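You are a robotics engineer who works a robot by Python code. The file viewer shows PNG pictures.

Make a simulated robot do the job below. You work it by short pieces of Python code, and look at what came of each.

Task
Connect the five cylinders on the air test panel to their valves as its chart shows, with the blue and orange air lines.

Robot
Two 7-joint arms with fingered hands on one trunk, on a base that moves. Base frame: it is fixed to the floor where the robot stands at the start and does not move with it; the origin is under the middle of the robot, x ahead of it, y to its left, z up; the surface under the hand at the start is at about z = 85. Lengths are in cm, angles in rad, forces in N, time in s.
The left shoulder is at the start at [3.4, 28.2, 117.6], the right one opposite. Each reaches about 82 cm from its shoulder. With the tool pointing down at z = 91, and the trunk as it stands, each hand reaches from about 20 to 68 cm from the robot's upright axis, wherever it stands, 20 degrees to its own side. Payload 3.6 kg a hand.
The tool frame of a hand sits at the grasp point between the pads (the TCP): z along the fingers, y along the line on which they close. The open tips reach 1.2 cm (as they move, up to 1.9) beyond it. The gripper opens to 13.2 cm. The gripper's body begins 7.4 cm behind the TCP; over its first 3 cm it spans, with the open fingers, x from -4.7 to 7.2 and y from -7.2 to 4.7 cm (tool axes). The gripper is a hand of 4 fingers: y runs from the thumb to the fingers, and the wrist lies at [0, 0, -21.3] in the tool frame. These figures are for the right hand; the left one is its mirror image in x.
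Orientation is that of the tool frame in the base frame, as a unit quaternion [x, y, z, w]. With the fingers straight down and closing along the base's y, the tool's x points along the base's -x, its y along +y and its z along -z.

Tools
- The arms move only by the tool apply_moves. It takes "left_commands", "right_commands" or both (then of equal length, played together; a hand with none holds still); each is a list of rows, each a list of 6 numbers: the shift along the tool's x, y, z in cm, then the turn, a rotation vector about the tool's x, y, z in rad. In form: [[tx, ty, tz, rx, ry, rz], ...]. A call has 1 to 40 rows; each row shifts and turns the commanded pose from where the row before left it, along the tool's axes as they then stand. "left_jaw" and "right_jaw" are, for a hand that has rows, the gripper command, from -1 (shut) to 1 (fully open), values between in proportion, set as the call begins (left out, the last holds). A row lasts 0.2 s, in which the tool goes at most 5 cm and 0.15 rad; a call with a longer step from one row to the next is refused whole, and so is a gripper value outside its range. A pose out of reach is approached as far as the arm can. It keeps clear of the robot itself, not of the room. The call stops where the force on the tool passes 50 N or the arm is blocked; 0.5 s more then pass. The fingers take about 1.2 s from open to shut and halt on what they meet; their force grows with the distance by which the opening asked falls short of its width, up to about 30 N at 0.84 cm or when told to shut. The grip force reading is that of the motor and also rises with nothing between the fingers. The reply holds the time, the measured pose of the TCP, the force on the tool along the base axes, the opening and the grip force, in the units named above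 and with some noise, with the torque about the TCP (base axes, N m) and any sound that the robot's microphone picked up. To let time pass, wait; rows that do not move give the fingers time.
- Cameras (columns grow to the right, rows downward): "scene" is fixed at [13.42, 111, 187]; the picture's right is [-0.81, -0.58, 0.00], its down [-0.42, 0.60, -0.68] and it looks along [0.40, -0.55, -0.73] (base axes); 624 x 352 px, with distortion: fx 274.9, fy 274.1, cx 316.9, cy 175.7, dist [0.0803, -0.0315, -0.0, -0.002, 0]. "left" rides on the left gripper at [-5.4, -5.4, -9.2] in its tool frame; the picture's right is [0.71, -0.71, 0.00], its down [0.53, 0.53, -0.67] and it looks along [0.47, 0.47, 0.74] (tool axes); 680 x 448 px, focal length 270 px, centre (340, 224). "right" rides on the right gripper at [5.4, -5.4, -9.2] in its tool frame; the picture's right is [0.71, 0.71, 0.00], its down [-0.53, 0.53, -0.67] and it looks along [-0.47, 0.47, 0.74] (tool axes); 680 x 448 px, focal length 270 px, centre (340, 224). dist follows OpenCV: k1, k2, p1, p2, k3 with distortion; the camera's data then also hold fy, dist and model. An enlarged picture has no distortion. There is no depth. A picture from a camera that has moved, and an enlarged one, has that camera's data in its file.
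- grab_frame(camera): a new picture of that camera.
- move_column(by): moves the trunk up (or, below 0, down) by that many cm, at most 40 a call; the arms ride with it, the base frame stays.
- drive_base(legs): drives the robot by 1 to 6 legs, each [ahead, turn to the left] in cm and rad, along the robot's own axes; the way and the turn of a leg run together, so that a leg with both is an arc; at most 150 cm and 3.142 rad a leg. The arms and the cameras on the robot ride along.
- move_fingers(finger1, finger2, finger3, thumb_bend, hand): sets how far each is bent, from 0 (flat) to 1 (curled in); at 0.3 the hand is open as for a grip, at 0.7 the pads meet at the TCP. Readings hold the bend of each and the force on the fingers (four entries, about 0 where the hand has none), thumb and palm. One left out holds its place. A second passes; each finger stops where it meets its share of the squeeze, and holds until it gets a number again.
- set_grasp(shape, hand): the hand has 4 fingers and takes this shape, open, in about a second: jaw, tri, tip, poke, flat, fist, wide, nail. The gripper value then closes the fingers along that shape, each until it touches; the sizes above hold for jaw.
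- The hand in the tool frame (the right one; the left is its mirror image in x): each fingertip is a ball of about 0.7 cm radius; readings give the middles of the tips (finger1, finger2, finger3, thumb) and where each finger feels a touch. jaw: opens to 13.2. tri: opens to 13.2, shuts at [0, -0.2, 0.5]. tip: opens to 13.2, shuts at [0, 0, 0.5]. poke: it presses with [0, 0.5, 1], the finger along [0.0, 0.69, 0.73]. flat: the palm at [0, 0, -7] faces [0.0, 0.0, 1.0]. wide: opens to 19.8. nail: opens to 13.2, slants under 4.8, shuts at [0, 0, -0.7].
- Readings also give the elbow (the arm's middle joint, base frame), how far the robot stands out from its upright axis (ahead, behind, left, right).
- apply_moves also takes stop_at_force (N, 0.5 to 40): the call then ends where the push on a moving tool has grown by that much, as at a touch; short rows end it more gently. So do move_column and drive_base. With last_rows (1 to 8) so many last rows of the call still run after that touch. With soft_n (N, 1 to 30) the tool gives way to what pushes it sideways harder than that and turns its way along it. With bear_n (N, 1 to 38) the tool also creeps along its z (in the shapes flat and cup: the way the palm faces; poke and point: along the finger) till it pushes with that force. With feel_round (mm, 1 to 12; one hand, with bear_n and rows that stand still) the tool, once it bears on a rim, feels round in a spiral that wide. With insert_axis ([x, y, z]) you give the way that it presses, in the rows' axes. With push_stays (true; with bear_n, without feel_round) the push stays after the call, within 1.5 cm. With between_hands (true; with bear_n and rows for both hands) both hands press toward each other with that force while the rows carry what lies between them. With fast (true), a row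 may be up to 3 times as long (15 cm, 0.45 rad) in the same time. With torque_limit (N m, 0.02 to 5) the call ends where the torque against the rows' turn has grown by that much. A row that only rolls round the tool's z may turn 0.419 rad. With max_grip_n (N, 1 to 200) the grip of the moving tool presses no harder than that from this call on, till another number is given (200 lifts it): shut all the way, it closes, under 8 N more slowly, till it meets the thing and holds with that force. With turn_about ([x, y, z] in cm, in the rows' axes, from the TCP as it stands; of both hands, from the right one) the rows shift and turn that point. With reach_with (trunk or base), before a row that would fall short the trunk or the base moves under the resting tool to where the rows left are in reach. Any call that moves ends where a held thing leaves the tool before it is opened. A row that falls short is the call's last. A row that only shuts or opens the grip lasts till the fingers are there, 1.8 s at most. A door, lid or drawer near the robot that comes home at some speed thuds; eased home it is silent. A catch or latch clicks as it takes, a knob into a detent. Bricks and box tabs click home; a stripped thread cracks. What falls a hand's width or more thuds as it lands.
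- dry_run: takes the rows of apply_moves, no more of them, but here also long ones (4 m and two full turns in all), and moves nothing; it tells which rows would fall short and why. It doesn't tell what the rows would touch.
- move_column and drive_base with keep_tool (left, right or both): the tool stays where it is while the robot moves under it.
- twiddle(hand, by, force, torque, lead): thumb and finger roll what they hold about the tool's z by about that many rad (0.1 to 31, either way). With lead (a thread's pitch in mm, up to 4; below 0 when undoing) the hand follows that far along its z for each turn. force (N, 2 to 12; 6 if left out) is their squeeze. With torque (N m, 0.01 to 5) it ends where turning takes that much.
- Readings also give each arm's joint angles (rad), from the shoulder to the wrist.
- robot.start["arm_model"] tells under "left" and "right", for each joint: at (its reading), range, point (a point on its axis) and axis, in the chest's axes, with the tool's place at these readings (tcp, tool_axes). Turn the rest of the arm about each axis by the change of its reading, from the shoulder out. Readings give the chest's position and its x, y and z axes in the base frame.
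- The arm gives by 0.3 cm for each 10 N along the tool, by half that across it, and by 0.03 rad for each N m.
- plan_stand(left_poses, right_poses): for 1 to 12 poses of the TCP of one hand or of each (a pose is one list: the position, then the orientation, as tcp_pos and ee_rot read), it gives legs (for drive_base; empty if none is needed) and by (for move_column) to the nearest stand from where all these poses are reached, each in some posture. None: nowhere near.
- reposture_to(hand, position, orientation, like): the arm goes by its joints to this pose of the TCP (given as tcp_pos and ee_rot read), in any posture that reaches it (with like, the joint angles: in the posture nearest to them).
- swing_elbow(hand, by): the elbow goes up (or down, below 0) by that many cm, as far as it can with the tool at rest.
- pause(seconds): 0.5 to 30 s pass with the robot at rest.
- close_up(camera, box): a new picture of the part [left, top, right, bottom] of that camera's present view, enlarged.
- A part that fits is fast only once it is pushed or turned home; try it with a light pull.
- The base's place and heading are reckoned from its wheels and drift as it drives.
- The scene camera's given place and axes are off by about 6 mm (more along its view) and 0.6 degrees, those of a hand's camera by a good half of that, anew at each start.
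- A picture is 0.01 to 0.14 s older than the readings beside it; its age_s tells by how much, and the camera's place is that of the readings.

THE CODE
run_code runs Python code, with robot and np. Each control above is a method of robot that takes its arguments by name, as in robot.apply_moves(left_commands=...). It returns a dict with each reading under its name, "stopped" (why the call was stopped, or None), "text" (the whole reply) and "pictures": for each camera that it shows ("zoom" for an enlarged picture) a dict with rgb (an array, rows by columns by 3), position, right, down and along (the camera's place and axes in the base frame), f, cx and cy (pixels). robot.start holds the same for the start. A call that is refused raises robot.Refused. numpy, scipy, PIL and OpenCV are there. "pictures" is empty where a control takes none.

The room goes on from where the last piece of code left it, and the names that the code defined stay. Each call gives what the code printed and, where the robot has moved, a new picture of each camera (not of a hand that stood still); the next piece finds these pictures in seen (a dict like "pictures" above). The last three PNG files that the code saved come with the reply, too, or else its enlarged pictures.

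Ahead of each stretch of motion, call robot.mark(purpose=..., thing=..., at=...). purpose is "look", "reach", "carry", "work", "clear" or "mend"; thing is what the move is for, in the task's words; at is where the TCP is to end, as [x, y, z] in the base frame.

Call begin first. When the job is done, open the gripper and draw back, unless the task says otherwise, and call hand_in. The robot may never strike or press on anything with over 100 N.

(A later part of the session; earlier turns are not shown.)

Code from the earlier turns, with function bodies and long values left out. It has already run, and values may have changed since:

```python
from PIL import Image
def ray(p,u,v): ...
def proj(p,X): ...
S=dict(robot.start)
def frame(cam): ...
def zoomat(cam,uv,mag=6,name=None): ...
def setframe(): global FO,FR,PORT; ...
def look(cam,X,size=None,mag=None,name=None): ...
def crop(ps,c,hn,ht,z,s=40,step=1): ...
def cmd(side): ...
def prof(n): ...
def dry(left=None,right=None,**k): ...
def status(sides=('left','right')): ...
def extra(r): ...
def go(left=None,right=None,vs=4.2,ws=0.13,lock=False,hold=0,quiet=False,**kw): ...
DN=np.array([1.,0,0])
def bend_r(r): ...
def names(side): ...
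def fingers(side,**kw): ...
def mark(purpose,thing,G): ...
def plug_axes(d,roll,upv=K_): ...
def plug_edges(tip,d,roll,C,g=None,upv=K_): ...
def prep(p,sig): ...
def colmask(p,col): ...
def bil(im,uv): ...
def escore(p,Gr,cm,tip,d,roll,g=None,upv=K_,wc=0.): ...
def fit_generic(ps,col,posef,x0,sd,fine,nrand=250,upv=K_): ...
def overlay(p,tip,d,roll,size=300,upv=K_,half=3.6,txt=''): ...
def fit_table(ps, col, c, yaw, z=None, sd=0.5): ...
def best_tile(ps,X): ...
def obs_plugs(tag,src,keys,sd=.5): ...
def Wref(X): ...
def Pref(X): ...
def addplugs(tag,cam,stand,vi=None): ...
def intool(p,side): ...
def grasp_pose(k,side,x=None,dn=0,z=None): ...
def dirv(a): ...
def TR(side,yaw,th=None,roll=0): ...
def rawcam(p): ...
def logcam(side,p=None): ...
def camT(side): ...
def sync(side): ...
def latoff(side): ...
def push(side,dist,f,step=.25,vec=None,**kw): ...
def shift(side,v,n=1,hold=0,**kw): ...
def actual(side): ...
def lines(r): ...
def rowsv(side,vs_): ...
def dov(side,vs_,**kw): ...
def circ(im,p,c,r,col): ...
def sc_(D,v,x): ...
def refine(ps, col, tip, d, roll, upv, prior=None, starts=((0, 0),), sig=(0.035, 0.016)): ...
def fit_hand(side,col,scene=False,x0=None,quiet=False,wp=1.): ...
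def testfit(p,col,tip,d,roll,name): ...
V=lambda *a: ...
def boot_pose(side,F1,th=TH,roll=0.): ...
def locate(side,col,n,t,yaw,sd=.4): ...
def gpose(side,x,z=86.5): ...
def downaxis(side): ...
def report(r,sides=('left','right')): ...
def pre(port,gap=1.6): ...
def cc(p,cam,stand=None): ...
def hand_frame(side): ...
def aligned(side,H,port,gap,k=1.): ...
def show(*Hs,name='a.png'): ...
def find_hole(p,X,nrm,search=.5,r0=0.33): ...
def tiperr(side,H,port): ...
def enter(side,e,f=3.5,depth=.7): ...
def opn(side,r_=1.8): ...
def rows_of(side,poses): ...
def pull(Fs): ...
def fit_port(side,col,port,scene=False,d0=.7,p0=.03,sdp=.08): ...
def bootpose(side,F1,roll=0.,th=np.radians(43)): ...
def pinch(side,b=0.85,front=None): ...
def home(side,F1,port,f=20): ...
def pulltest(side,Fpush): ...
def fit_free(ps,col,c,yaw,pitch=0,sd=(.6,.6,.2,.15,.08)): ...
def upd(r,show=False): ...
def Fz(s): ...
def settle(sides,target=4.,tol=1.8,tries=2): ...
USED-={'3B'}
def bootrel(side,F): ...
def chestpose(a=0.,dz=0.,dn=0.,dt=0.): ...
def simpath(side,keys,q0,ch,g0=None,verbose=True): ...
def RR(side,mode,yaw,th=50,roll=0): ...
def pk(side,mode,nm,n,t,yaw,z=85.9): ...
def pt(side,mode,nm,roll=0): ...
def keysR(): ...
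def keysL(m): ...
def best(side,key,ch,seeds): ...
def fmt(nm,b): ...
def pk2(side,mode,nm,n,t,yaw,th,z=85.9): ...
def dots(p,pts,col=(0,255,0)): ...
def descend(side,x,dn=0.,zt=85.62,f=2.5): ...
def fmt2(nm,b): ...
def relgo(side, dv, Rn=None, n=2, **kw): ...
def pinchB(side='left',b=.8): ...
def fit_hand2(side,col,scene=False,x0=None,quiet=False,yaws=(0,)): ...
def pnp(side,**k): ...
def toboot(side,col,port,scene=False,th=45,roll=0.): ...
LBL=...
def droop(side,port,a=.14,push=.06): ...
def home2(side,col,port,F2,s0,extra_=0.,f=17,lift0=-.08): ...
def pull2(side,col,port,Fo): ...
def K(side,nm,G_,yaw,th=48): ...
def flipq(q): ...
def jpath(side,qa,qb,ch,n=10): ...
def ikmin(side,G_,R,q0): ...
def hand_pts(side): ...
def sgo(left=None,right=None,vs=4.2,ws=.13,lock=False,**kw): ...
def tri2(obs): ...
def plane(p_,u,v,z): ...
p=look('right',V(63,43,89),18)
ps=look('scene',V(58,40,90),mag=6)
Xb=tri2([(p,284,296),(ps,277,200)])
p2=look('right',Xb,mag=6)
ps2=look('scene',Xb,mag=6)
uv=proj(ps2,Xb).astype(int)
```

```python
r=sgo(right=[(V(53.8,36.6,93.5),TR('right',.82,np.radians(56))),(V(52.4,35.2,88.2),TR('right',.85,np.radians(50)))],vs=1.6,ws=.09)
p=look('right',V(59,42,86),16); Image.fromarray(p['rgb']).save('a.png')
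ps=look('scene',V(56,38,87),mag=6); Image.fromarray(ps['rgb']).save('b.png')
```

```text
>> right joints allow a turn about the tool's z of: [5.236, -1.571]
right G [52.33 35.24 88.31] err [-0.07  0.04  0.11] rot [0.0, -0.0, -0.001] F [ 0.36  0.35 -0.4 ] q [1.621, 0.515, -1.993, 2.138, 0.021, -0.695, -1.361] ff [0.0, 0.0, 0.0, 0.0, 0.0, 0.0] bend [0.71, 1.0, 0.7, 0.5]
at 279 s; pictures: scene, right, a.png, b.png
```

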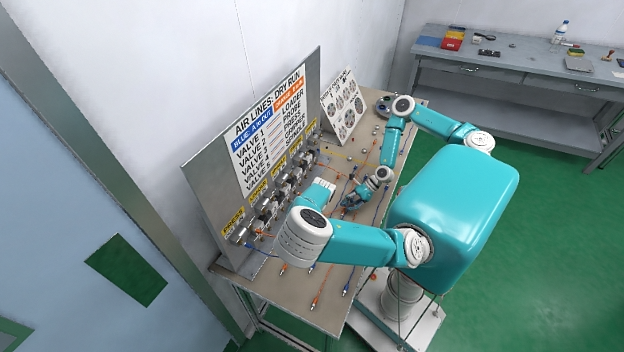

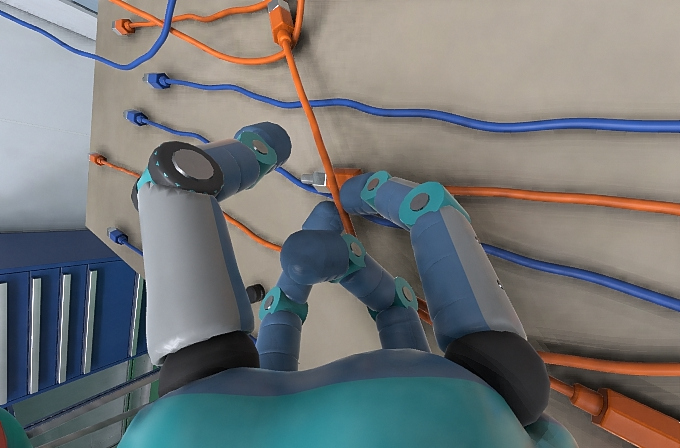

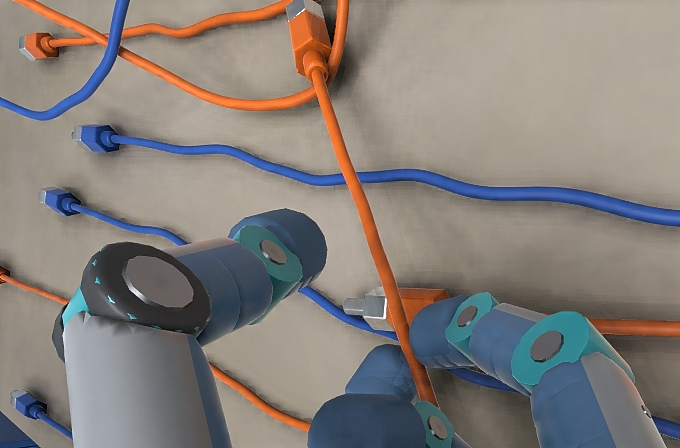

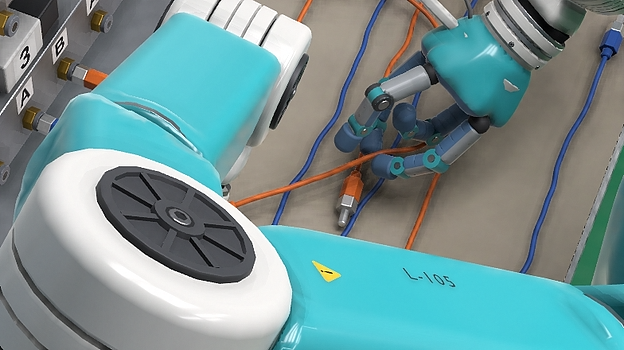

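```python
r=sgo(right=[(V(54.3,37.2,93),TR('right',.85,np.radians(52))),(V(56.3,39,97.5),TR('right',.88,np.radians(56))),(V(56,39.3,102),TR('right',.95,np.radians(58)))],vs=1.8,ws=.09)
p=look('right',V(61,45,90),18); Image.fromarray(p['rgb']).save('a.png')
ps=look('scene',V(58,42,92),mag=6); Image.fromarray(ps['rgb']).save('b.png')
```

```text
>> right joints allow a turn about the tool's z of: [5.585, -2.618]
right G [ 55.82  39.41 102.1 ] err [-0.18  0.11  0.1 ] rot [-0.006, -0.001, -0.004] F [-0.32  0.55 -0.2 ] q [1.892, 0.602, -1.847, 2.133, 0.173, -0.483, -1.342] ff [0.0, 0.1, 0.0, 0.0, 0.0, 0.0] bend [0.71, 1.0, 0.7, 0.5]
at 281 s; pictures: scene, right, a.png, b.png
```

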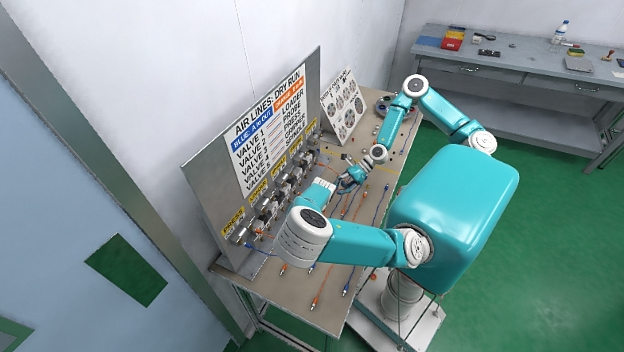

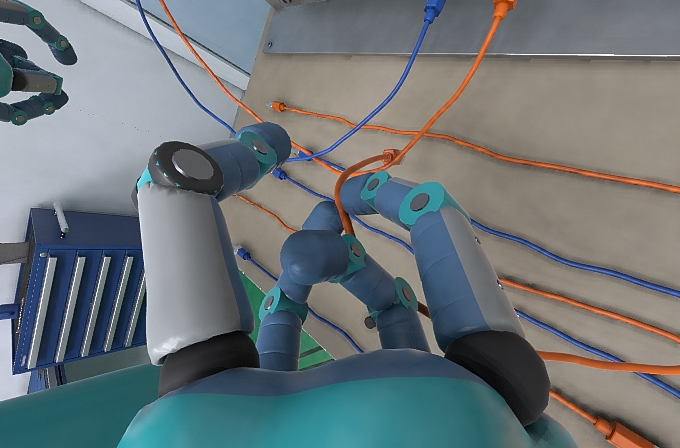

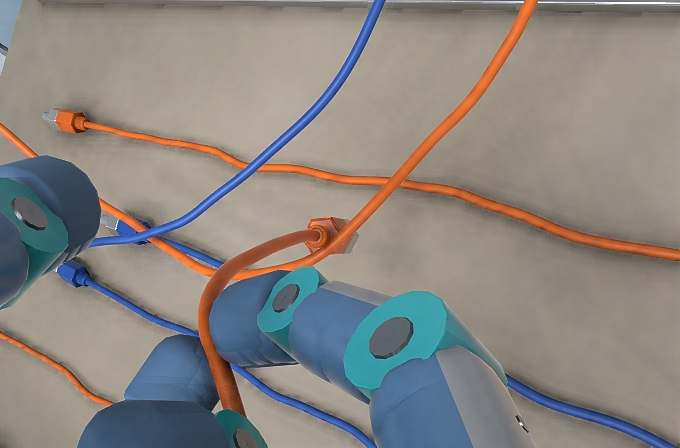

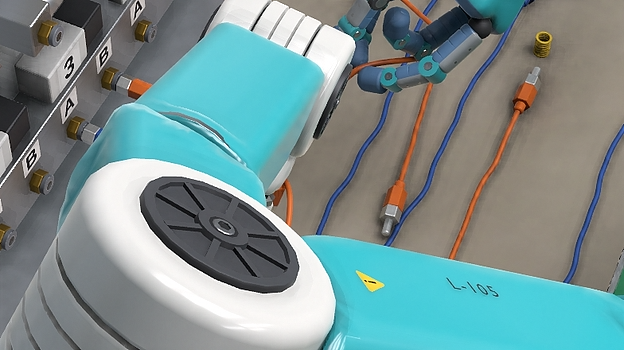

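```python
r=sgo(right=[(V(62.5,41.5,104),TR('right',.85,np.radians(58)))],vs=1.8,ws=.09)
p=look('right',V(65,46,92),18); Image.fromarray(p['rgb']).save('a.png')
ps=look('scene',V(64,44,94),mag=6); Image.fromarray(ps['rgb']).save('b.png')
```

```text
>> right joints allow a turn about the tool's z of: [5.236, -2.443]
right G [ 62.27  41.59 104.07] err [-0.23  0.09  0.07] rot [0.001, -0.001, -0.003] F [ 0.44  0.24 -0.3 ] q [1.984, 0.483, -1.862, 1.894, 0.307, -0.405, -1.307] ff [0.0, 0.0, 0.1, 0.0, 0.0, 0.0] bend [0.71, 1.0, 0.7, 0.5]
at 284 s; pictures: scene, right, a.png, b.png
```

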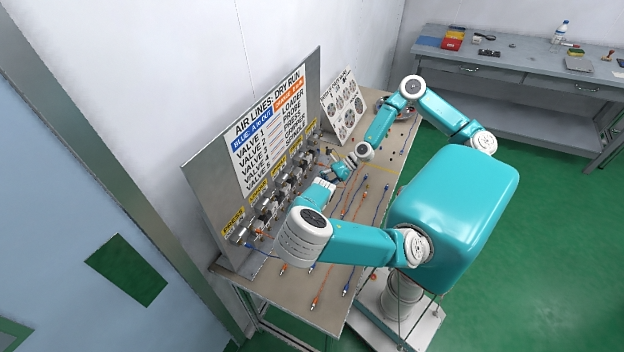

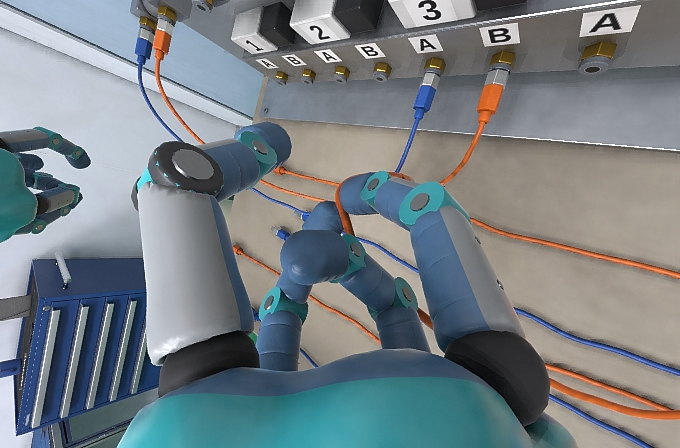

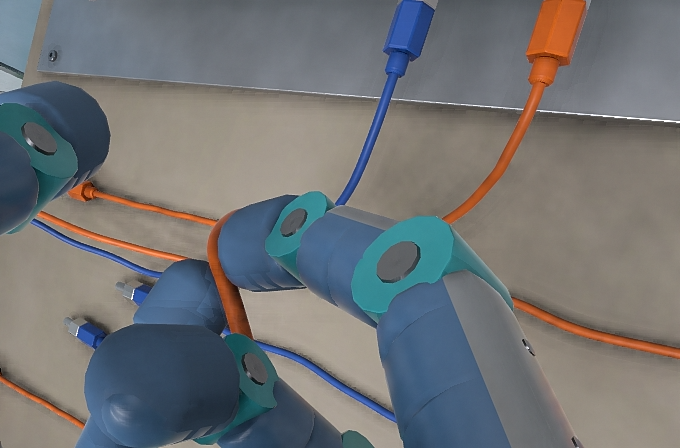

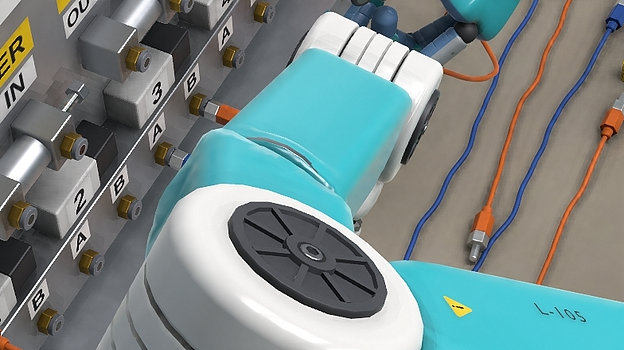

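```python
print(p['position'])
for nm,u,v in [('orange',180,258),('orange',40,215),('blue',165,275),('leg',445,220),('leg',500,165)]:
    print(nm,[np.round(plane(p,u,v,z),1).tolist() for z in (85.3,88,91,94)])
p2=cc(zoomat('right',(405,185),5),'right'); Image.fromarray(p2['rgb']).save('a.png')
pf=cc(frame('right'),'right'); print([np.round(plane(pf,405,180,z),1).tolist() for z in (92,96,100)])
ps2=look('scene',V(61,48,87),mag=6); Image.fromarray(ps2['rgb']).save('b.png')
```

```text
[ 62.9   34.08 113.98]
orange [[61.3, 59.8, 85.3], [61.5, 57.3, 88.0], [61.7, 54.7, 91.0], [61.8, 52.0, 94.0]]
orange [[61.1, 75.1, 85.3], [61.3, 71.2, 88.0], [61.5, 66.9, 91.0], [61.7, 62.6, 94.0]]
blue [[60.0, 60.6, 85.3], [60.3, 58.1, 88.0], [60.6, 55.3, 91.0], [60.9, 52.6, 94.0]]
leg [[66.9, 44.4, 85.3], [66.5, 43.4, 88.0], [66.1, 42.3, 91.0], [65.7, 41.2, 94.0]]
leg [[69.8, 42.8, 85.3], [69.1, 41.9, 88.0], [68.4, 41.0, 91.0], [67.7, 40.1, 94.0]]
[[65.7, 45.1, 92.0], [65.2, 43.1, 96.0], [64.7, 41.1, 100.0]]
at 286 s; pictures: a.png, b.png
```

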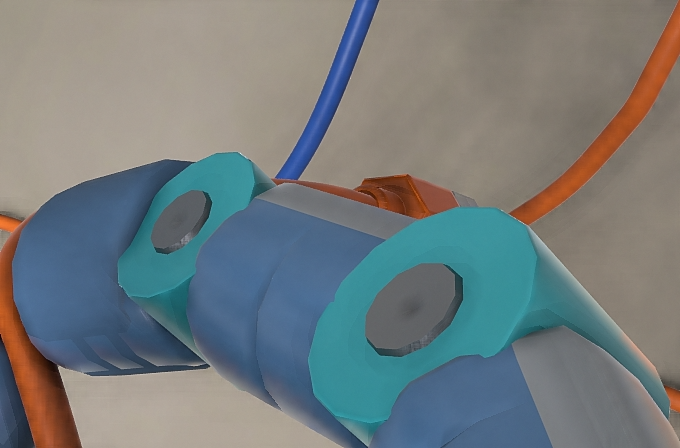

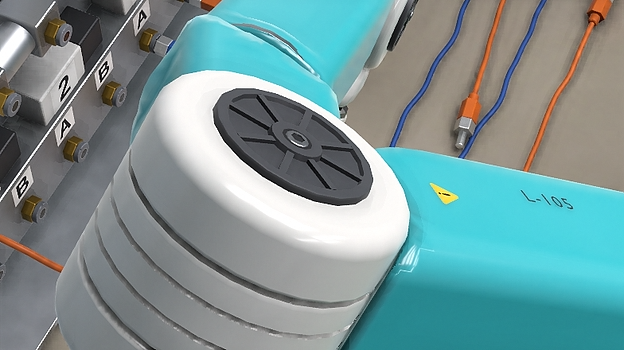

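```python
mark('mend','orange air line for valve 5 (lay its plug in a free lane)',V(50,39.5,88.3))
r=sgo(right=[(V(55,44,104.5),TR('right',1.2,np.radians(56))),(V(49.8,46,101.5),TR('right',1.5,np.radians(54))),(V(49.8,44.5,97),TR('right',1.52,np.radians(52))),(V(49.9,40.5,92.5),TR('right',1.54,np.radians(50))),(V(50,39.5,88.3),TR('right',1.55))],vs=2.2,ws=.1)
p=look('right',V(50.3,50,86),16); Image.fromarray(p['rgb']).save('a.png')
ps=look('scene',V(53,32,87),mag=4.5); Image.fromarray(ps['rgb']).save('b.png')
```

```text
>> right joints allow a turn about the tool's z of: [5.934, -2.443]
right G [49.87 39.61 88.38] err [-0.13  0.11  0.08] rot [0.0, 0.004, -0.002] F [-0.21  0.64  0.7 ] q [1.707, 0.447, -2.007, 1.841, -0.091, 0.103, -1.607] ff [0.1, 0.0, 0.0, 0.1, 0.0, 0.0] bend [0.71, 1.0, 0.7, 0.5]
at 290 s; pictures: scene, right, a.png, b.png
```

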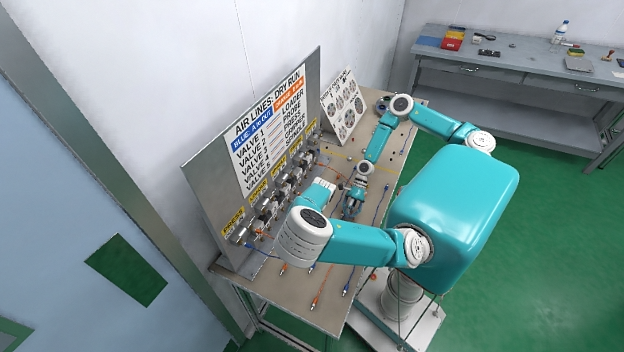

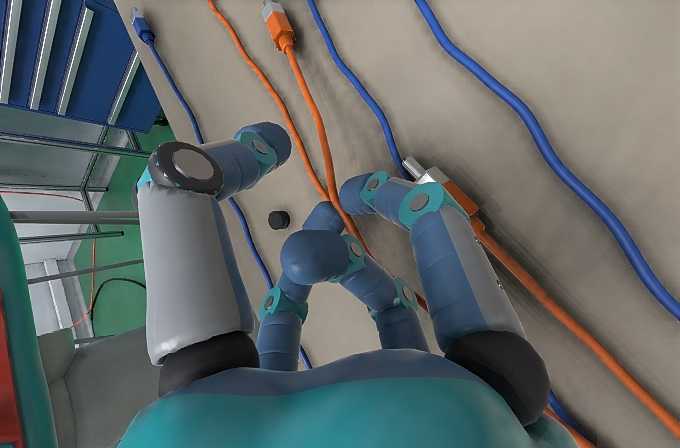

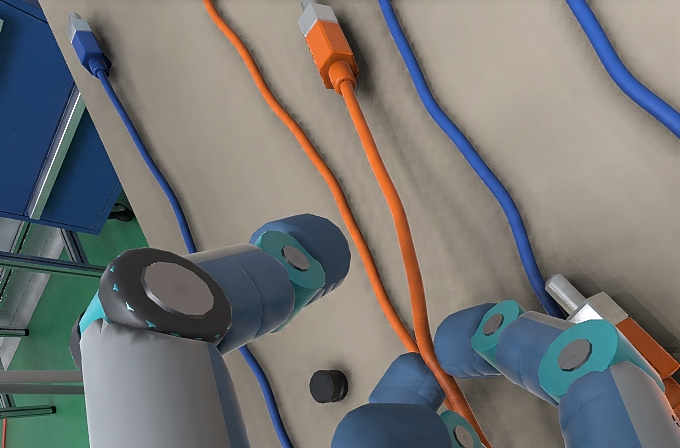

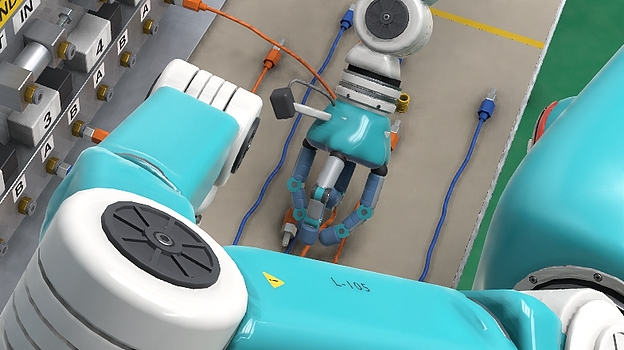

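```python
r=opn('right',1.6)
x,sc,im=locate('right','o',50.8,52.3,1.55,sd=.7); Image.fromarray(im).save('a.png')
p=look('right',V(50.3,50,86),16); Image.fromarray(crop([p],(50.5,49),6,8,85.3,s=40,step=1)).save('b.png')
```

```text
right plug [51.29 52.76  1.29] sc 1.06
at 291 s; pictures: scene, a.png, b.png
```

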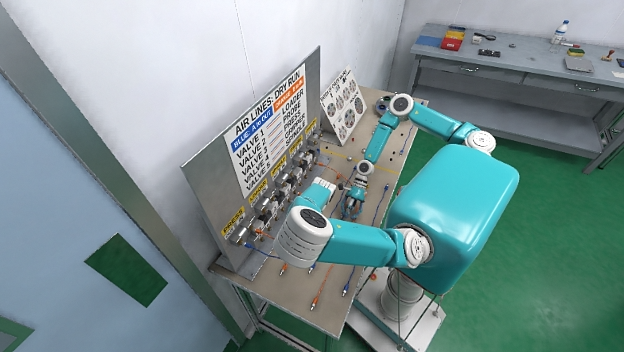

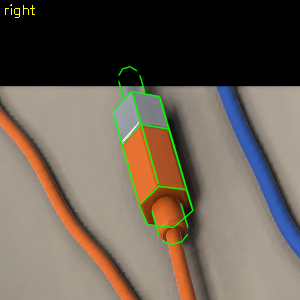

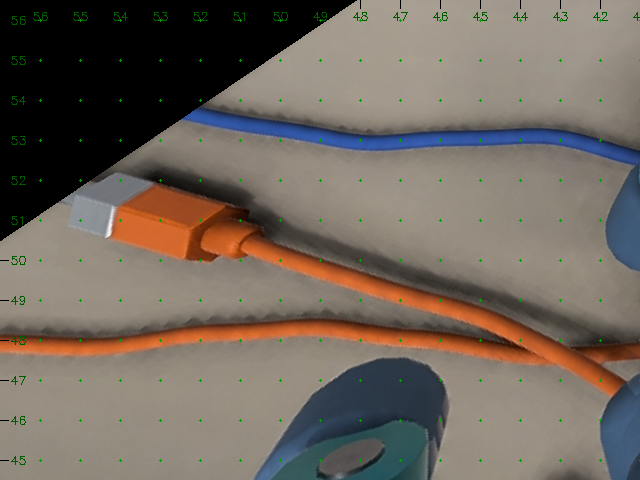

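```python
SB=4.38
def bpose(side,x,z,th=None): d=dirv(x[2]); return V(x[0],x[1],z)-(SB-2.27)*d,TR(side,x[2],th)
sync('right'); Gq,Rq=bpose('right',x,86.9)
mark('mend','orange air line for valve 5 (grip its plug by the boot)',Gq-V(0,0,1.05))
r=sgo(right=[(Gq+V(-.8,-3,1.8),Rq),(Gq,Rq)],vs=2.5)
x,sc,im=locate('right','o',*x,sd=.3); Image.fromarray(im).save('a.png'); print(actual('right')[0],bpose('right',x,85.85)[0])
ps=look('scene',V(48,32,87),mag=4.5); Image.fromarray(ps['rgb']).save('b.png')
```

```text
>> right joints allow a turn about the tool's z of: [4.712, -0.698]
right G [50.65 50.89 86.9 ] err [-0.04  0.15 -0.  ] rot [-0.0, -0.001, -0.0] F [-0.6  0.7 -0.1] q [1.747, 0.096, -1.96, 1.717, 0.168, -0.276, -1.51] ff [0.0, 0.1, 0.0, 0.0, 0.1, 0.0] bend [0.64, 1.0, 0.64, 0.5]
right plug [51.25 52.68  1.28] sc 1.03
[50.69 50.87 86.79] [50.65 50.66 85.85]
at 292 s; pictures: scene, right, a.png, b.png
```

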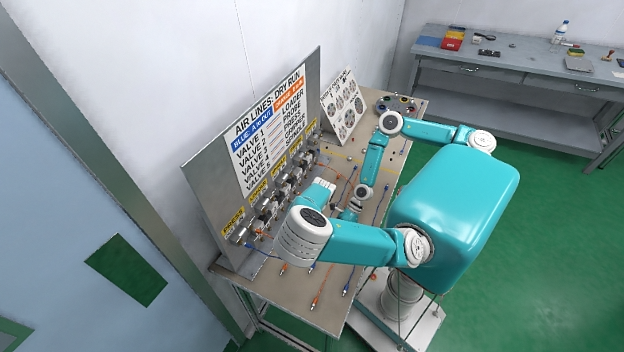

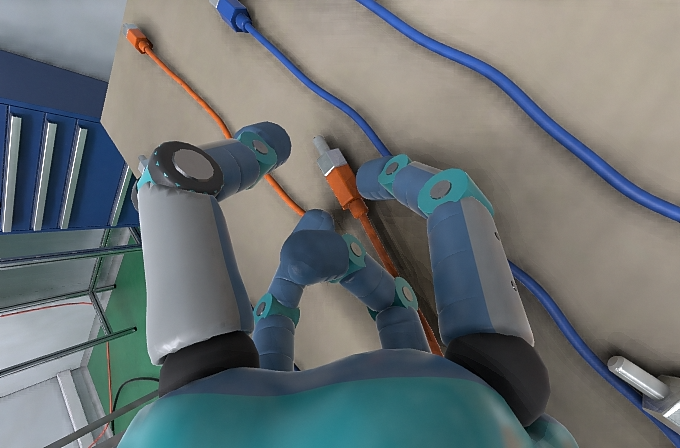

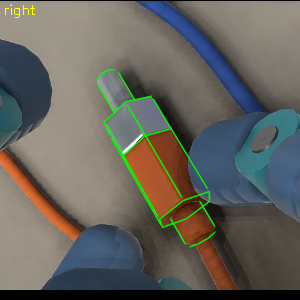

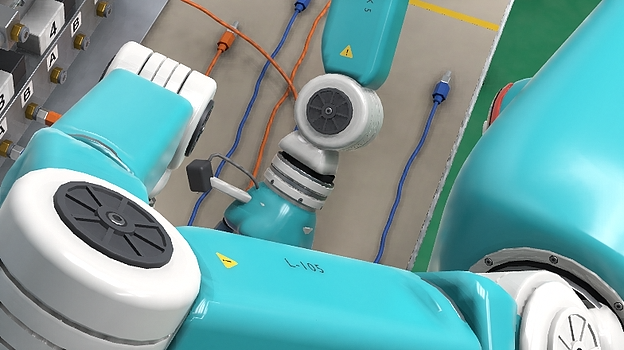

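```python
def down(side,x,z=85.84,dn=V(0,0,0)):
    g=.5*(actual(side)[0]+actual(side)[0]); T=bpose(side,x,z)[0]+dn; e=T-g
    r,F,mv=dov(side,[V(e[0],e[1],e[2]*.45),V(0,0,e[2]*.35),V(0,0,e[2]*.2),V(0,0,0),V(0,0,0)]); print('  at',actual(side)[0],'target',T,[t for t in (r.get(side+'_touch') or []) if t is not None]); return r,F
r,F=down('right',x)
x2,sc,im=locate('right','o',*x,sd=.2); Image.fromarray(im).save('a.png'); print(bpose('right',x2,85.85)[0])
```

```text
right moved [-0.08 -0.23 -0.82] F [-0.19 -0.04 -0.09] ff [0.1, 0.0, 0.1, 0.0, 0.1, 0.1] | 
  at [50.6  50.65 85.98] target [50.65 50.66 85.84] []
right plug [50.81 52.92  1.24] sc 0.64
[50.13 50.92 85.85]
at 294 s; pictures: scene, right, a.png
```

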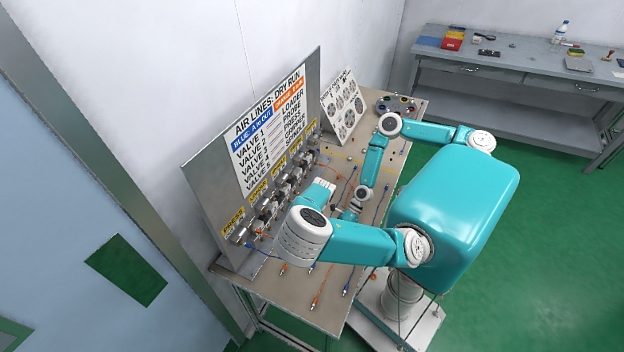

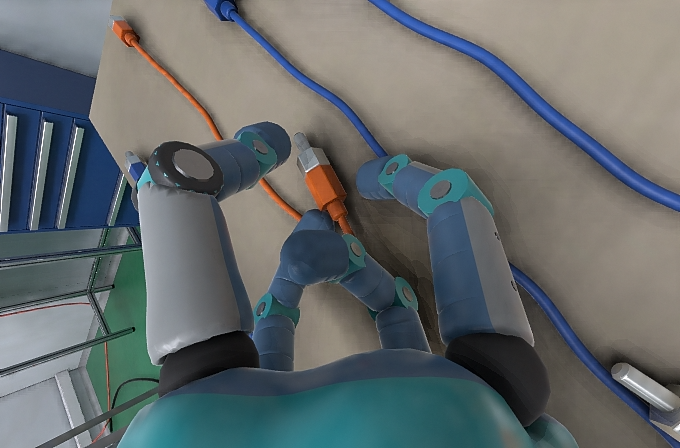

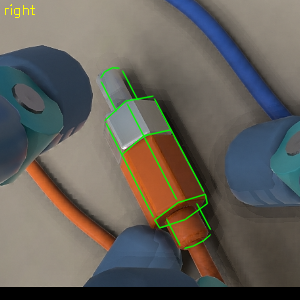

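```python
r,F,mv=dov('right',[V(-.3,.18,-.15),V(0,0,0),V(0,0,0)]); print(actual('right')[0],r.get('right_touch'))
p=look('right',V(50.8,52.9,85.7),7); Ff=fit_free([p],'o',V(50.8,52.9,85.72),1.24,sd=(.25,.2,.06,.06,.05)); Image.fromarray(Ff['im'][0]).save('a.png')
_=bootrel('right',Ff)
```

```text
right moved [-0.23  0.11 -0.14] F [ 0.87 -0.44  2.44] ff [1.4, 0.1, 1.8, 0.1, 0.0, 0.0] | 
[50.37 50.75 85.84] [[1.57, 0.34, 1.24], None, [-1.5, 0.41, 1.23], None]
free plug: c [50.58 52.88 85.75] yaw 1.234 pitch 0.004 roll -0.07 sc 1.00
axis crosses pinch plane at s=4.25 tool z=0.66 lat -0.50 G-boot [ 0.52 -0.02  0.11]
at 295 s; pictures: scene, a.png
```

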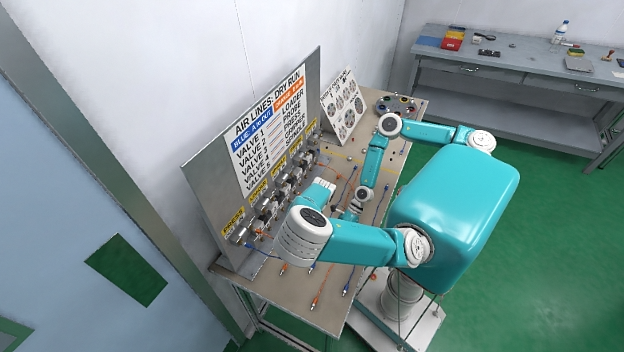

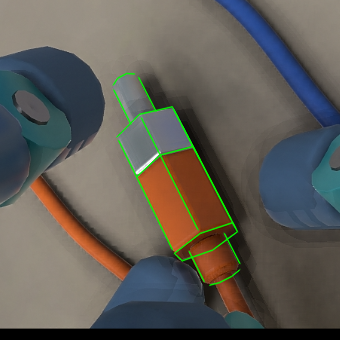

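```python
r,F,mv=dov('right',[V(0,0,.09)-.1*dirv(1.25)])
P=pinch('right',.735)
def fit_boot(side,col,x0=None,scene=False,quiet=False):
    # plug held at the boot: x = (f of the point s=SB, u there, pitch, roll, yaw)
    g,F=hand_frame(side); p=look(side,g+F[:,0]*1.9,7.2); ps=[p]
    tc=S.get(side+'_touch') or [None]*4; ft=np.array(S[side+'_fingertips']); lat=-(ft[0,0]+ft[2,0])/2
    if tc[0] is not None and tc[2] is not None: lat=.5*lat-.25*(tc[0][0]+tc[2][0])
    def posef(x):
        d=F@np.array([np.cos(x[2])*np.cos(x[4]),np.cos(x[2])*np.sin(x[4]),np.sin(x[2])]); return g+F@np.array([x[0],lat,x[1]])+SB*d,d,x[3]
    x0=[0,-.1,0,0,0] if x0 is None else list(x0[:5])
    x,sc=fit_generic(ps,col,posef,x0,[.15,.1,.1,.3,.06],[.06,.06,.04,.12,.03],nrand=900,upv=F[:,2])
    if scene: ps.append(look('scene',g+F[:,0]*2,mag=6))
    def loc(tip,d):
        dl=F.T@d; t=F.T@(tip-g); return t,dl,t[1]-dl[1]/dl[0]*t[0]
    def prior(tip,d,ro):
        t,dl,la=loc(tip,d); return .004*(((la-lat)/.05)**2+((dl[1]-x[4])/.1)**2)
    (tip,d,ro),sc=refine(ps,col,*posef(x),F[:,2],prior,starts=((0,0),(.1,0),(-.1,0)))
    t,dl,la=loc(tip,d); c=t-SB*dl; x=np.array([c[0],c[2],np.arcsin(dl[2]),ro,dl[1],la])
    if not quiet: print(side,'boot grip',np.round(x,3).tolist(),'lat exp %.2f sc %.2f'%(lat,sc),'tip(f,l,u)',t,'tip',tip,'d',d)
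    return dict(x=x,sc=sc,tip=t,d=dl,im=[overlay(q,tip,d,ro,size=340,half=3.2,upv=F[:,2],txt=side) for q in ps],p=p,ps=ps,wtip=tip,wd=d)
sync('right'); HR=fit_boot('right','o'); show(HR)
```

```text
right moved [-0.27 -0.1   0.03] F [ 0.01 -0.61  0.4 ] ff [0.5, 0.0, 0.1, 0.0, 0.1, 0.0] | stopped in row 1 (right hand): the held thing left the tool; the commanded pose is now the measured one
right pinch tips [[1.11, -0.04, 0.63], [-0.6, 0.0, 0.53]] ff [6.6, 0.0, 5.3, 0.1, 0.0, 0.1] touch [[0.83, 0.17, 0.94], [-0.08, 0.01, 0.68]] F [-1.75 -0.85  2.2 ] 
right boot grip [0.175, -0.127, 0.034, 0.316, 0.031, -0.302] lat exp -0.32 sc 0.81 tip(f,l,u) [ 4.55 -0.16  0.02] tip [51.68 55.08 85.83] d [0.25 0.97 0.03]
at 298 s; pictures: scene, a.png
```

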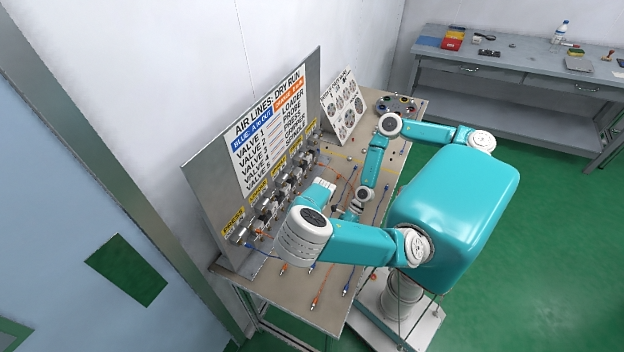

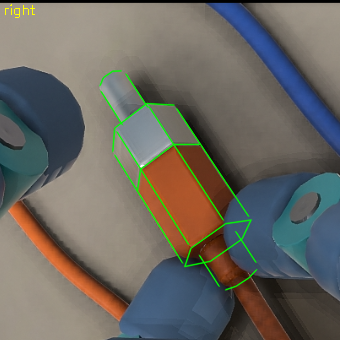

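```python
r,F,mv=dov('right',[V(0,0,.2),V(0,0,.4),V(0,0,.7),V(0,0,.7)]); report(r,['right'])
if not r['stopped']:
    P=pinch('right',.75)
    sync('right'); HR=fit_boot('right','o',x0=HR['x']); show(HR)
```

```text
right moved [ 0.02 -0.1   1.99] F [-0.69  0.11 -0.5 ] ff [4.1, 0.0, 4.2, 0.0, 0.1, 0.1] | 
right [50.27 50.65 87.81] F [-0.69  0.11 -0.5 ] [4.1, 0.0, 4.2, 0.0, 0.1, 0.1] [[1.11, -0.04, 0.63], [-0.03, -1.69, -3.84], [-0.6, 0.0, 0.53], [-0.01, -3.95, 0.46]] [[0.71, 0.04, 0.77], None, [-0.09, 0.08, 0.62], None]
right pinch tips [[0.9, 0.02, 0.5], [-0.73, -0.08, 0.45]] ff [5.0, 0.1, 5.2, 0.0, 0.1, 0.1] touch [[0.54, -0.07, 0.74], [-0.34, 0.03, 0.56]] F [-0.21 -0.07 -0.5 ] 
right boot grip [0.156, -0.183, -0.029, 0.243, -0.011, -0.041] lat exp -0.09 sc 0.66 tip(f,l,u) [ 4.53 -0.09 -0.31] tip [51.63 54.97 87.49] d [ 0.29  0.96 -0.03]
at 300 s; pictures: scene, right, a.png
```

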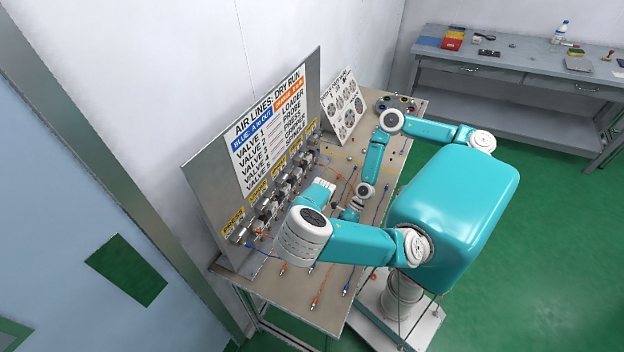

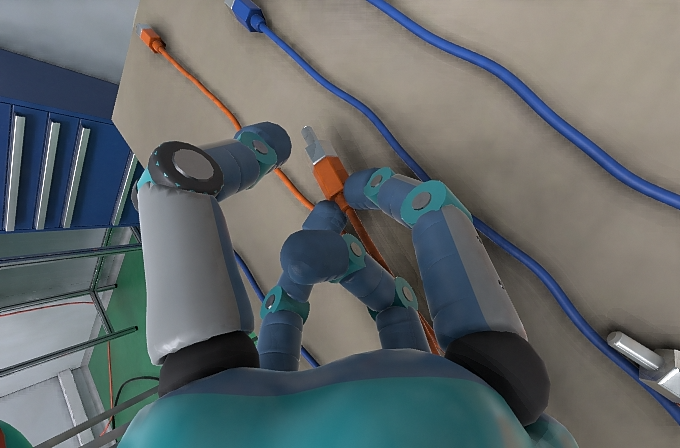

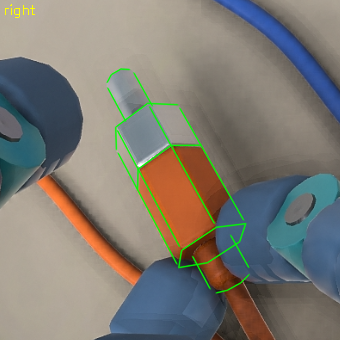

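```python
P=pinch('right',.8); print(P['r']['right_bend'],P['r']['right_grip_force'])
HR=fit_boot('right','o',x0=HR['x']); show(HR)
```

```text
right pinch tips [[0.9, 0.02, 0.5], [-0.79, 0.06, 0.45]] ff [8.0, 0.1, 8.2, 0.0, 0.0, 0.1] touch [[0.56, 0.03, 0.85], [-0.41, -0.12, 0.73]] F [-0.27 -0.46  0.6 ] 
[0.69, 1.0, 0.7, 0.5] 7.8
right boot grip [0.144, -0.172, -0.022, 0.271, 0.001, -0.032] lat exp -0.07 sc 0.64 tip(f,l,u) [ 4.52 -0.03 -0.27] tip [51.57 54.97 87.54] d [ 0.28  0.96 -0.02]
at 301 s; pictures: scene, a.png
```

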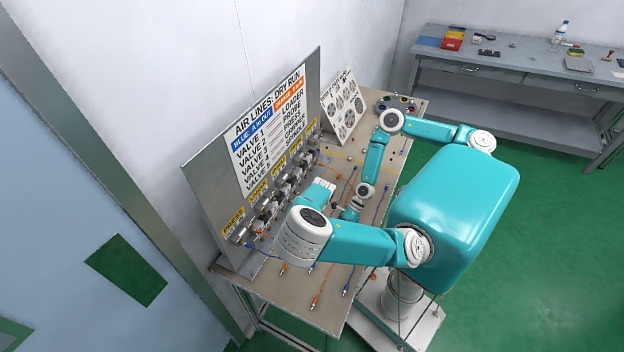

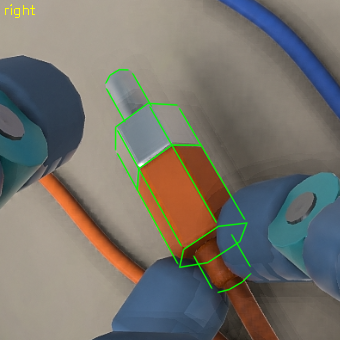

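```python
def preB(port,gap=1.5): return PORT[port]-DN*(4.5+gap)+V(0,0,.15)
def measureB(side,col,x0=None,scene=False): sync(side); pnp(side); return fit_boot(side,col,x0,scene)
mark('carry','orange air line plug to SPINDLE IN',preB('SpI'))
r=sgo(right=[(V(52.5,50.5,96),TR('right',1.15)),(V(60,47,103.5),TR('right',.6)),(V(66,42,104.8),TR('right',.08)),(preB('SpI'),TR('right',0))],vs=3.,ws=.11)
if r:
    print(S.get('right_touch'),S['right_fingertips']); HR=measureB('right','o',x0=HR['x']); show(HR)
    ps=look('scene',V(53,30,87),mag=4); Image.fromarray(ps['rgb']).save('b.png')
```

```text
>> right joints allow a turn about the tool's z of: [4.014, 0.0]
right G [ 68.4   41.52 104.73] err [-0.09  0.11 -0.  ] rot [-0.001, 0.003, -0.002] F [ 0.42 -0.57 -0.1 ] q [2.004, 0.133, -1.641, 1.484, 1.059, -1.145, -1.41] ff [7.4, 0.1, 7.7, 0.0, 0.0, 0.0] bend [0.69, 1.0, 0.7, 0.5]
[[0.61, 0.03, 0.76], None, [-0.38, -0.04, 0.73], None] [[0.9, 0.02, 0.5], [-0.03, -1.69, -3.84], [-0.79, 0.06, 0.45], [-0.01, -3.95, 0.46]]
right pnp [('SpI', 0.88)] off [-0.03  0.04 -0.01] cost 0.1
right boot grip [0.145, -0.149, 0.025, 0.33, -0.002, -0.052] lat exp -0.08 sc 0.77 tip(f,l,u) [ 4.52 -0.06 -0.04] tip [ 72.85  41.44 104.61] d [ 1.   -0.    0.02]
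at 304 s; pictures: scene, right, a.png, b.png
```

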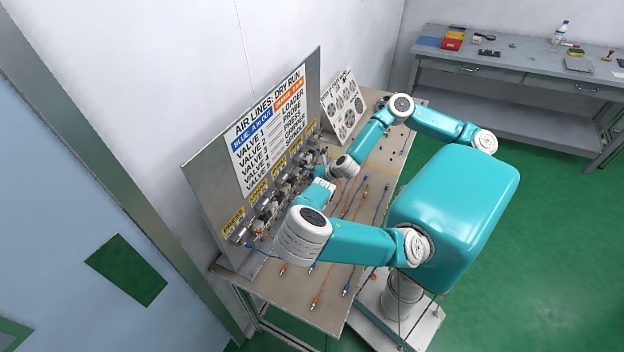

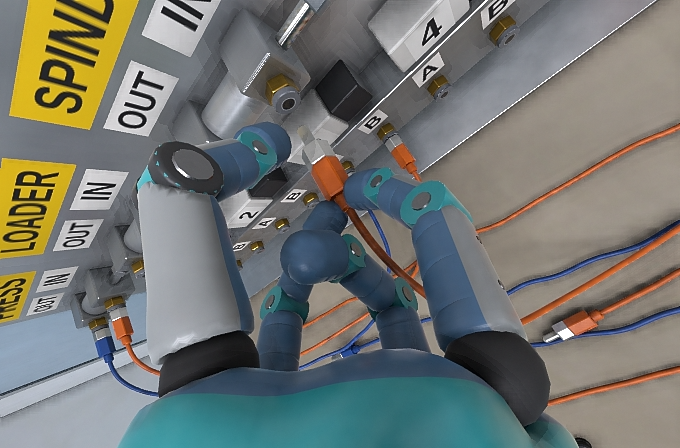

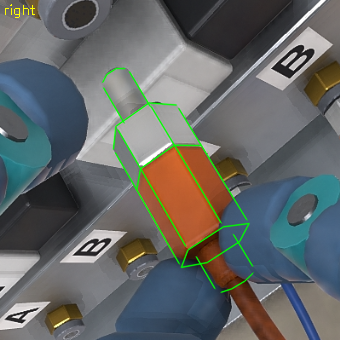

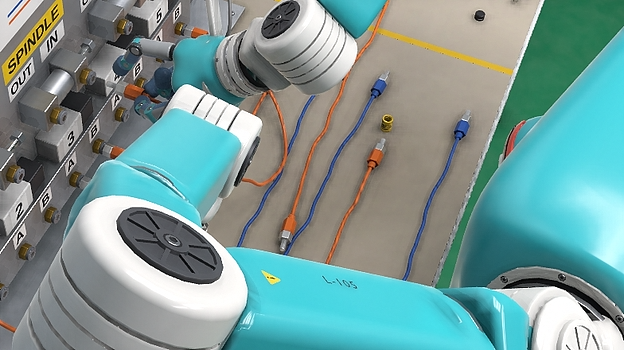

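```python
Gr,Rr=aligned('right',HR,'SpI',.4)
r=go(right=[(Gr,Rr)],vs=.8,ws=.06,quiet=True)
HR0=measureB('right','o',x0=HR['x']); print(tiperr('right',HR0,'SpI'))
HR=fit_boot('right','o',x0=HR0['x'],scene=True); show(HR); eR=tiperr('right',HR,'SpI'); print(eR)
```

```text
>> right joints allow a turn about the tool's z of: [4.189, 0.0]
right pnp [('SpI', 0.76)] off [-0.09  0.   -0.05] cost 0.5
right boot grip [0.194, -0.244, 0.042, 0.31, -0.011, 0.002] lat exp -0.05 sc 0.79 tip(f,l,u) [ 4.57 -0.05 -0.06] tip [ 74.25  41.54 104.6 ] d [ 1.   -0.01  0.03]
[ 0.24 -0.12 -0.01]
right boot grip [0.067, 0.013, 0.017, 0.326, 0.002, -0.129] lat exp -0.05 sc 1.40 tip(f,l,u) [ 4.45 -0.12  0.09] tip [ 74.12  41.46 104.75] d [1. 0. 0.]
[ 0.36 -0.05 -0.16]
at 305 s; pictures: scene, right, a.png
```

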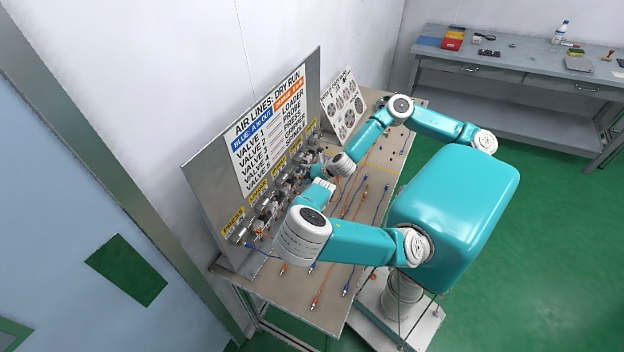

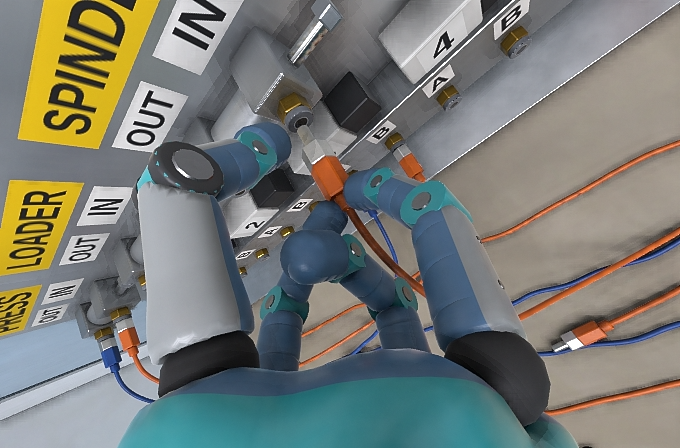

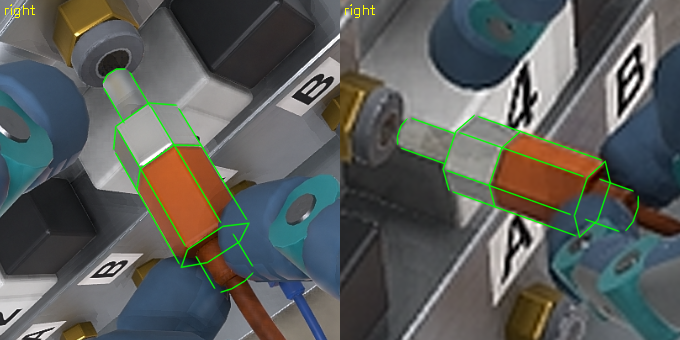

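```python
mark('work','orange air line plug into SPINDLE IN',cmd('right')[0]+V(2.,0,0))
r,Fo,dR=enter('right',V(.33,-.07,-.11),f=3.0,depth=.55)
USED.add('SpI'); HR=measureB('right','o',x0=HR['x'],scene=True); print('tip rel. port',-tiperr('right',HR,'SpI')); show(HR)
```

```text
right moved [ 0.48 -0.07 -0.13] F [-0.67 -0.4   0.  ] ff [7.5, 0.0, 9.2, 0.0, 0.0, 0.1] | stopped in row 6 (right hand): the force on the tool changed by as much as was asked; the commanded pose now lies on the row's line, as far along as t
  depth by travel 0.15 [[0.5, -0.03, 0.71], [-0.46, -0.08, 0.75]]
right pnp [('SpO', 0.83)] off [ 0.09 -0.08 -0.02] cost 0.7
right boot grip [0.126, -0.111, 0.05, 0.306, 0.005, -0.069] lat exp -0.04 sc 1.30 tip(f,l,u) [ 4.5  -0.05  0.11] tip [ 74.83  41.38 104.64] d [1.   0.01 0.03]
tip rel. port [ 0.34 -0.03  0.05]
at 307 s; pictures: scene, right, a.png
```

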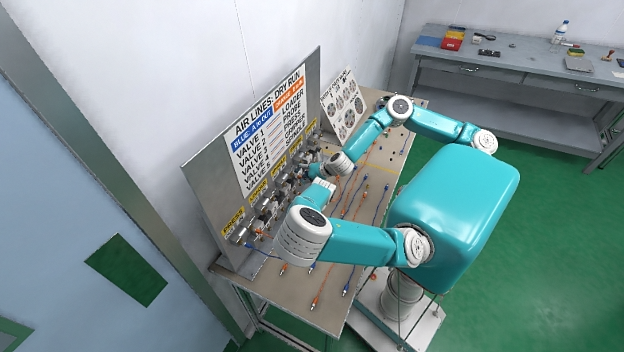

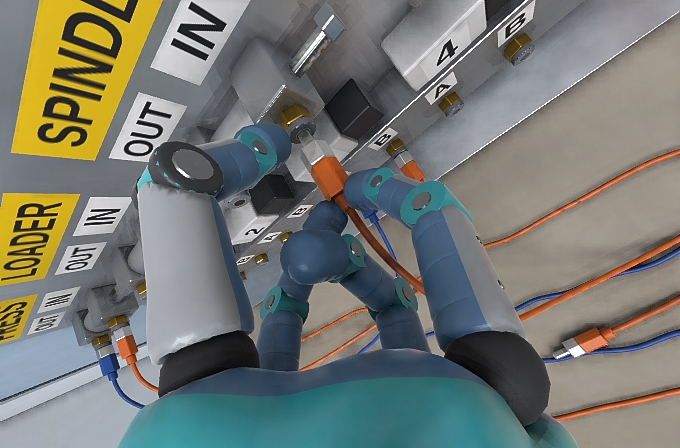

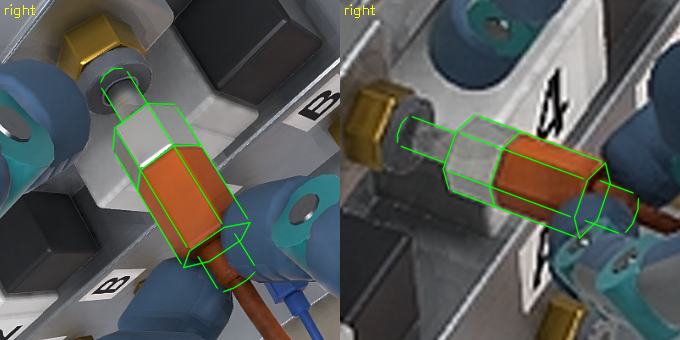

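```python
def homeB(side,col,port,H,f=17,extra_=0.):
    dep=-tiperr(side,H,port)[0]; g,F=hand_frame(side); d=F@H['d']; adv=1.24-dep+(H['tip'][0]-4.2)+.52+extra_
    lat=np.clip(4.3*d[1:]*.7,-.3,.3)   # bring the tail on to the port's axis
    mark('work','%s air line plug into %s (push home)'%({'o':'orange','b':'blue'}[col],LBL[port]),cmd(side)[0]+V(adv,0,0))
    n=int(np.ceil(adv/.27)); v=[V(adv/n,0,0) for i in range(n)]; v[0]=v[0]+V(0,*lat)/2; v[1]=v[1]+V(0,*lat)/2
    r,Fo,mv=dov(side,v,stop_at_force=f); print('  ',[t for t in (r.get(side+'_touch') or []) if t is not None],r[side+'_fingertips'][::2])
    pnp(side); F3=fit_port(side,col,port,d0=1.15,p0=0.0,sdp=.04); return r,Fo,F3
r,Fo,F3=homeB('right','o','SpI',HR); show(F3)
if 'snap' in r['text']:
    Fp,F4=pull2('right','o','SpI',Fo); show(F3,F4)
```

```text
right moved [1.23 0.15 0.18] F [-12.86   0.55  -0.1 ] ff [13.4, 0.1, 14.2, 0.0, 0.0, 0.0] | heard: snap
   [[0.59, -0.06, 0.71], [-0.52, -0.23, 0.71]] [[0.9, 0.02, 0.5], [-0.66, 0.04, 0.45]]
right pnp [('SpO', 0.88)] off [-0.07 -0.04 -0.09] cost 0.7
SpI depth 1.30 pitch -0.020 yaw -0.016 roll 0.39 off [ 0.02 -0.04] sc 0.72 boot [-3.2   0.09  0.05]
right moved [-0.25 -0.29 -0.09] F [ 5.18  0.9  -0.3 ] ff [5.9, 0.0, 7.4, 0.0, 0.0, 0.0] | 
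right pnp [('SpO', 0.86)] off [-0.04  0.03  0.  ] cost 0.2
SpI depth 1.30 pitch 0.009 yaw 0.016 roll -0.65 off [ 0.03 -0.01] sc 0.75 boot [-3.2  -0.05 -0.05]
at 310 s; pictures: scene, right, a.png
```

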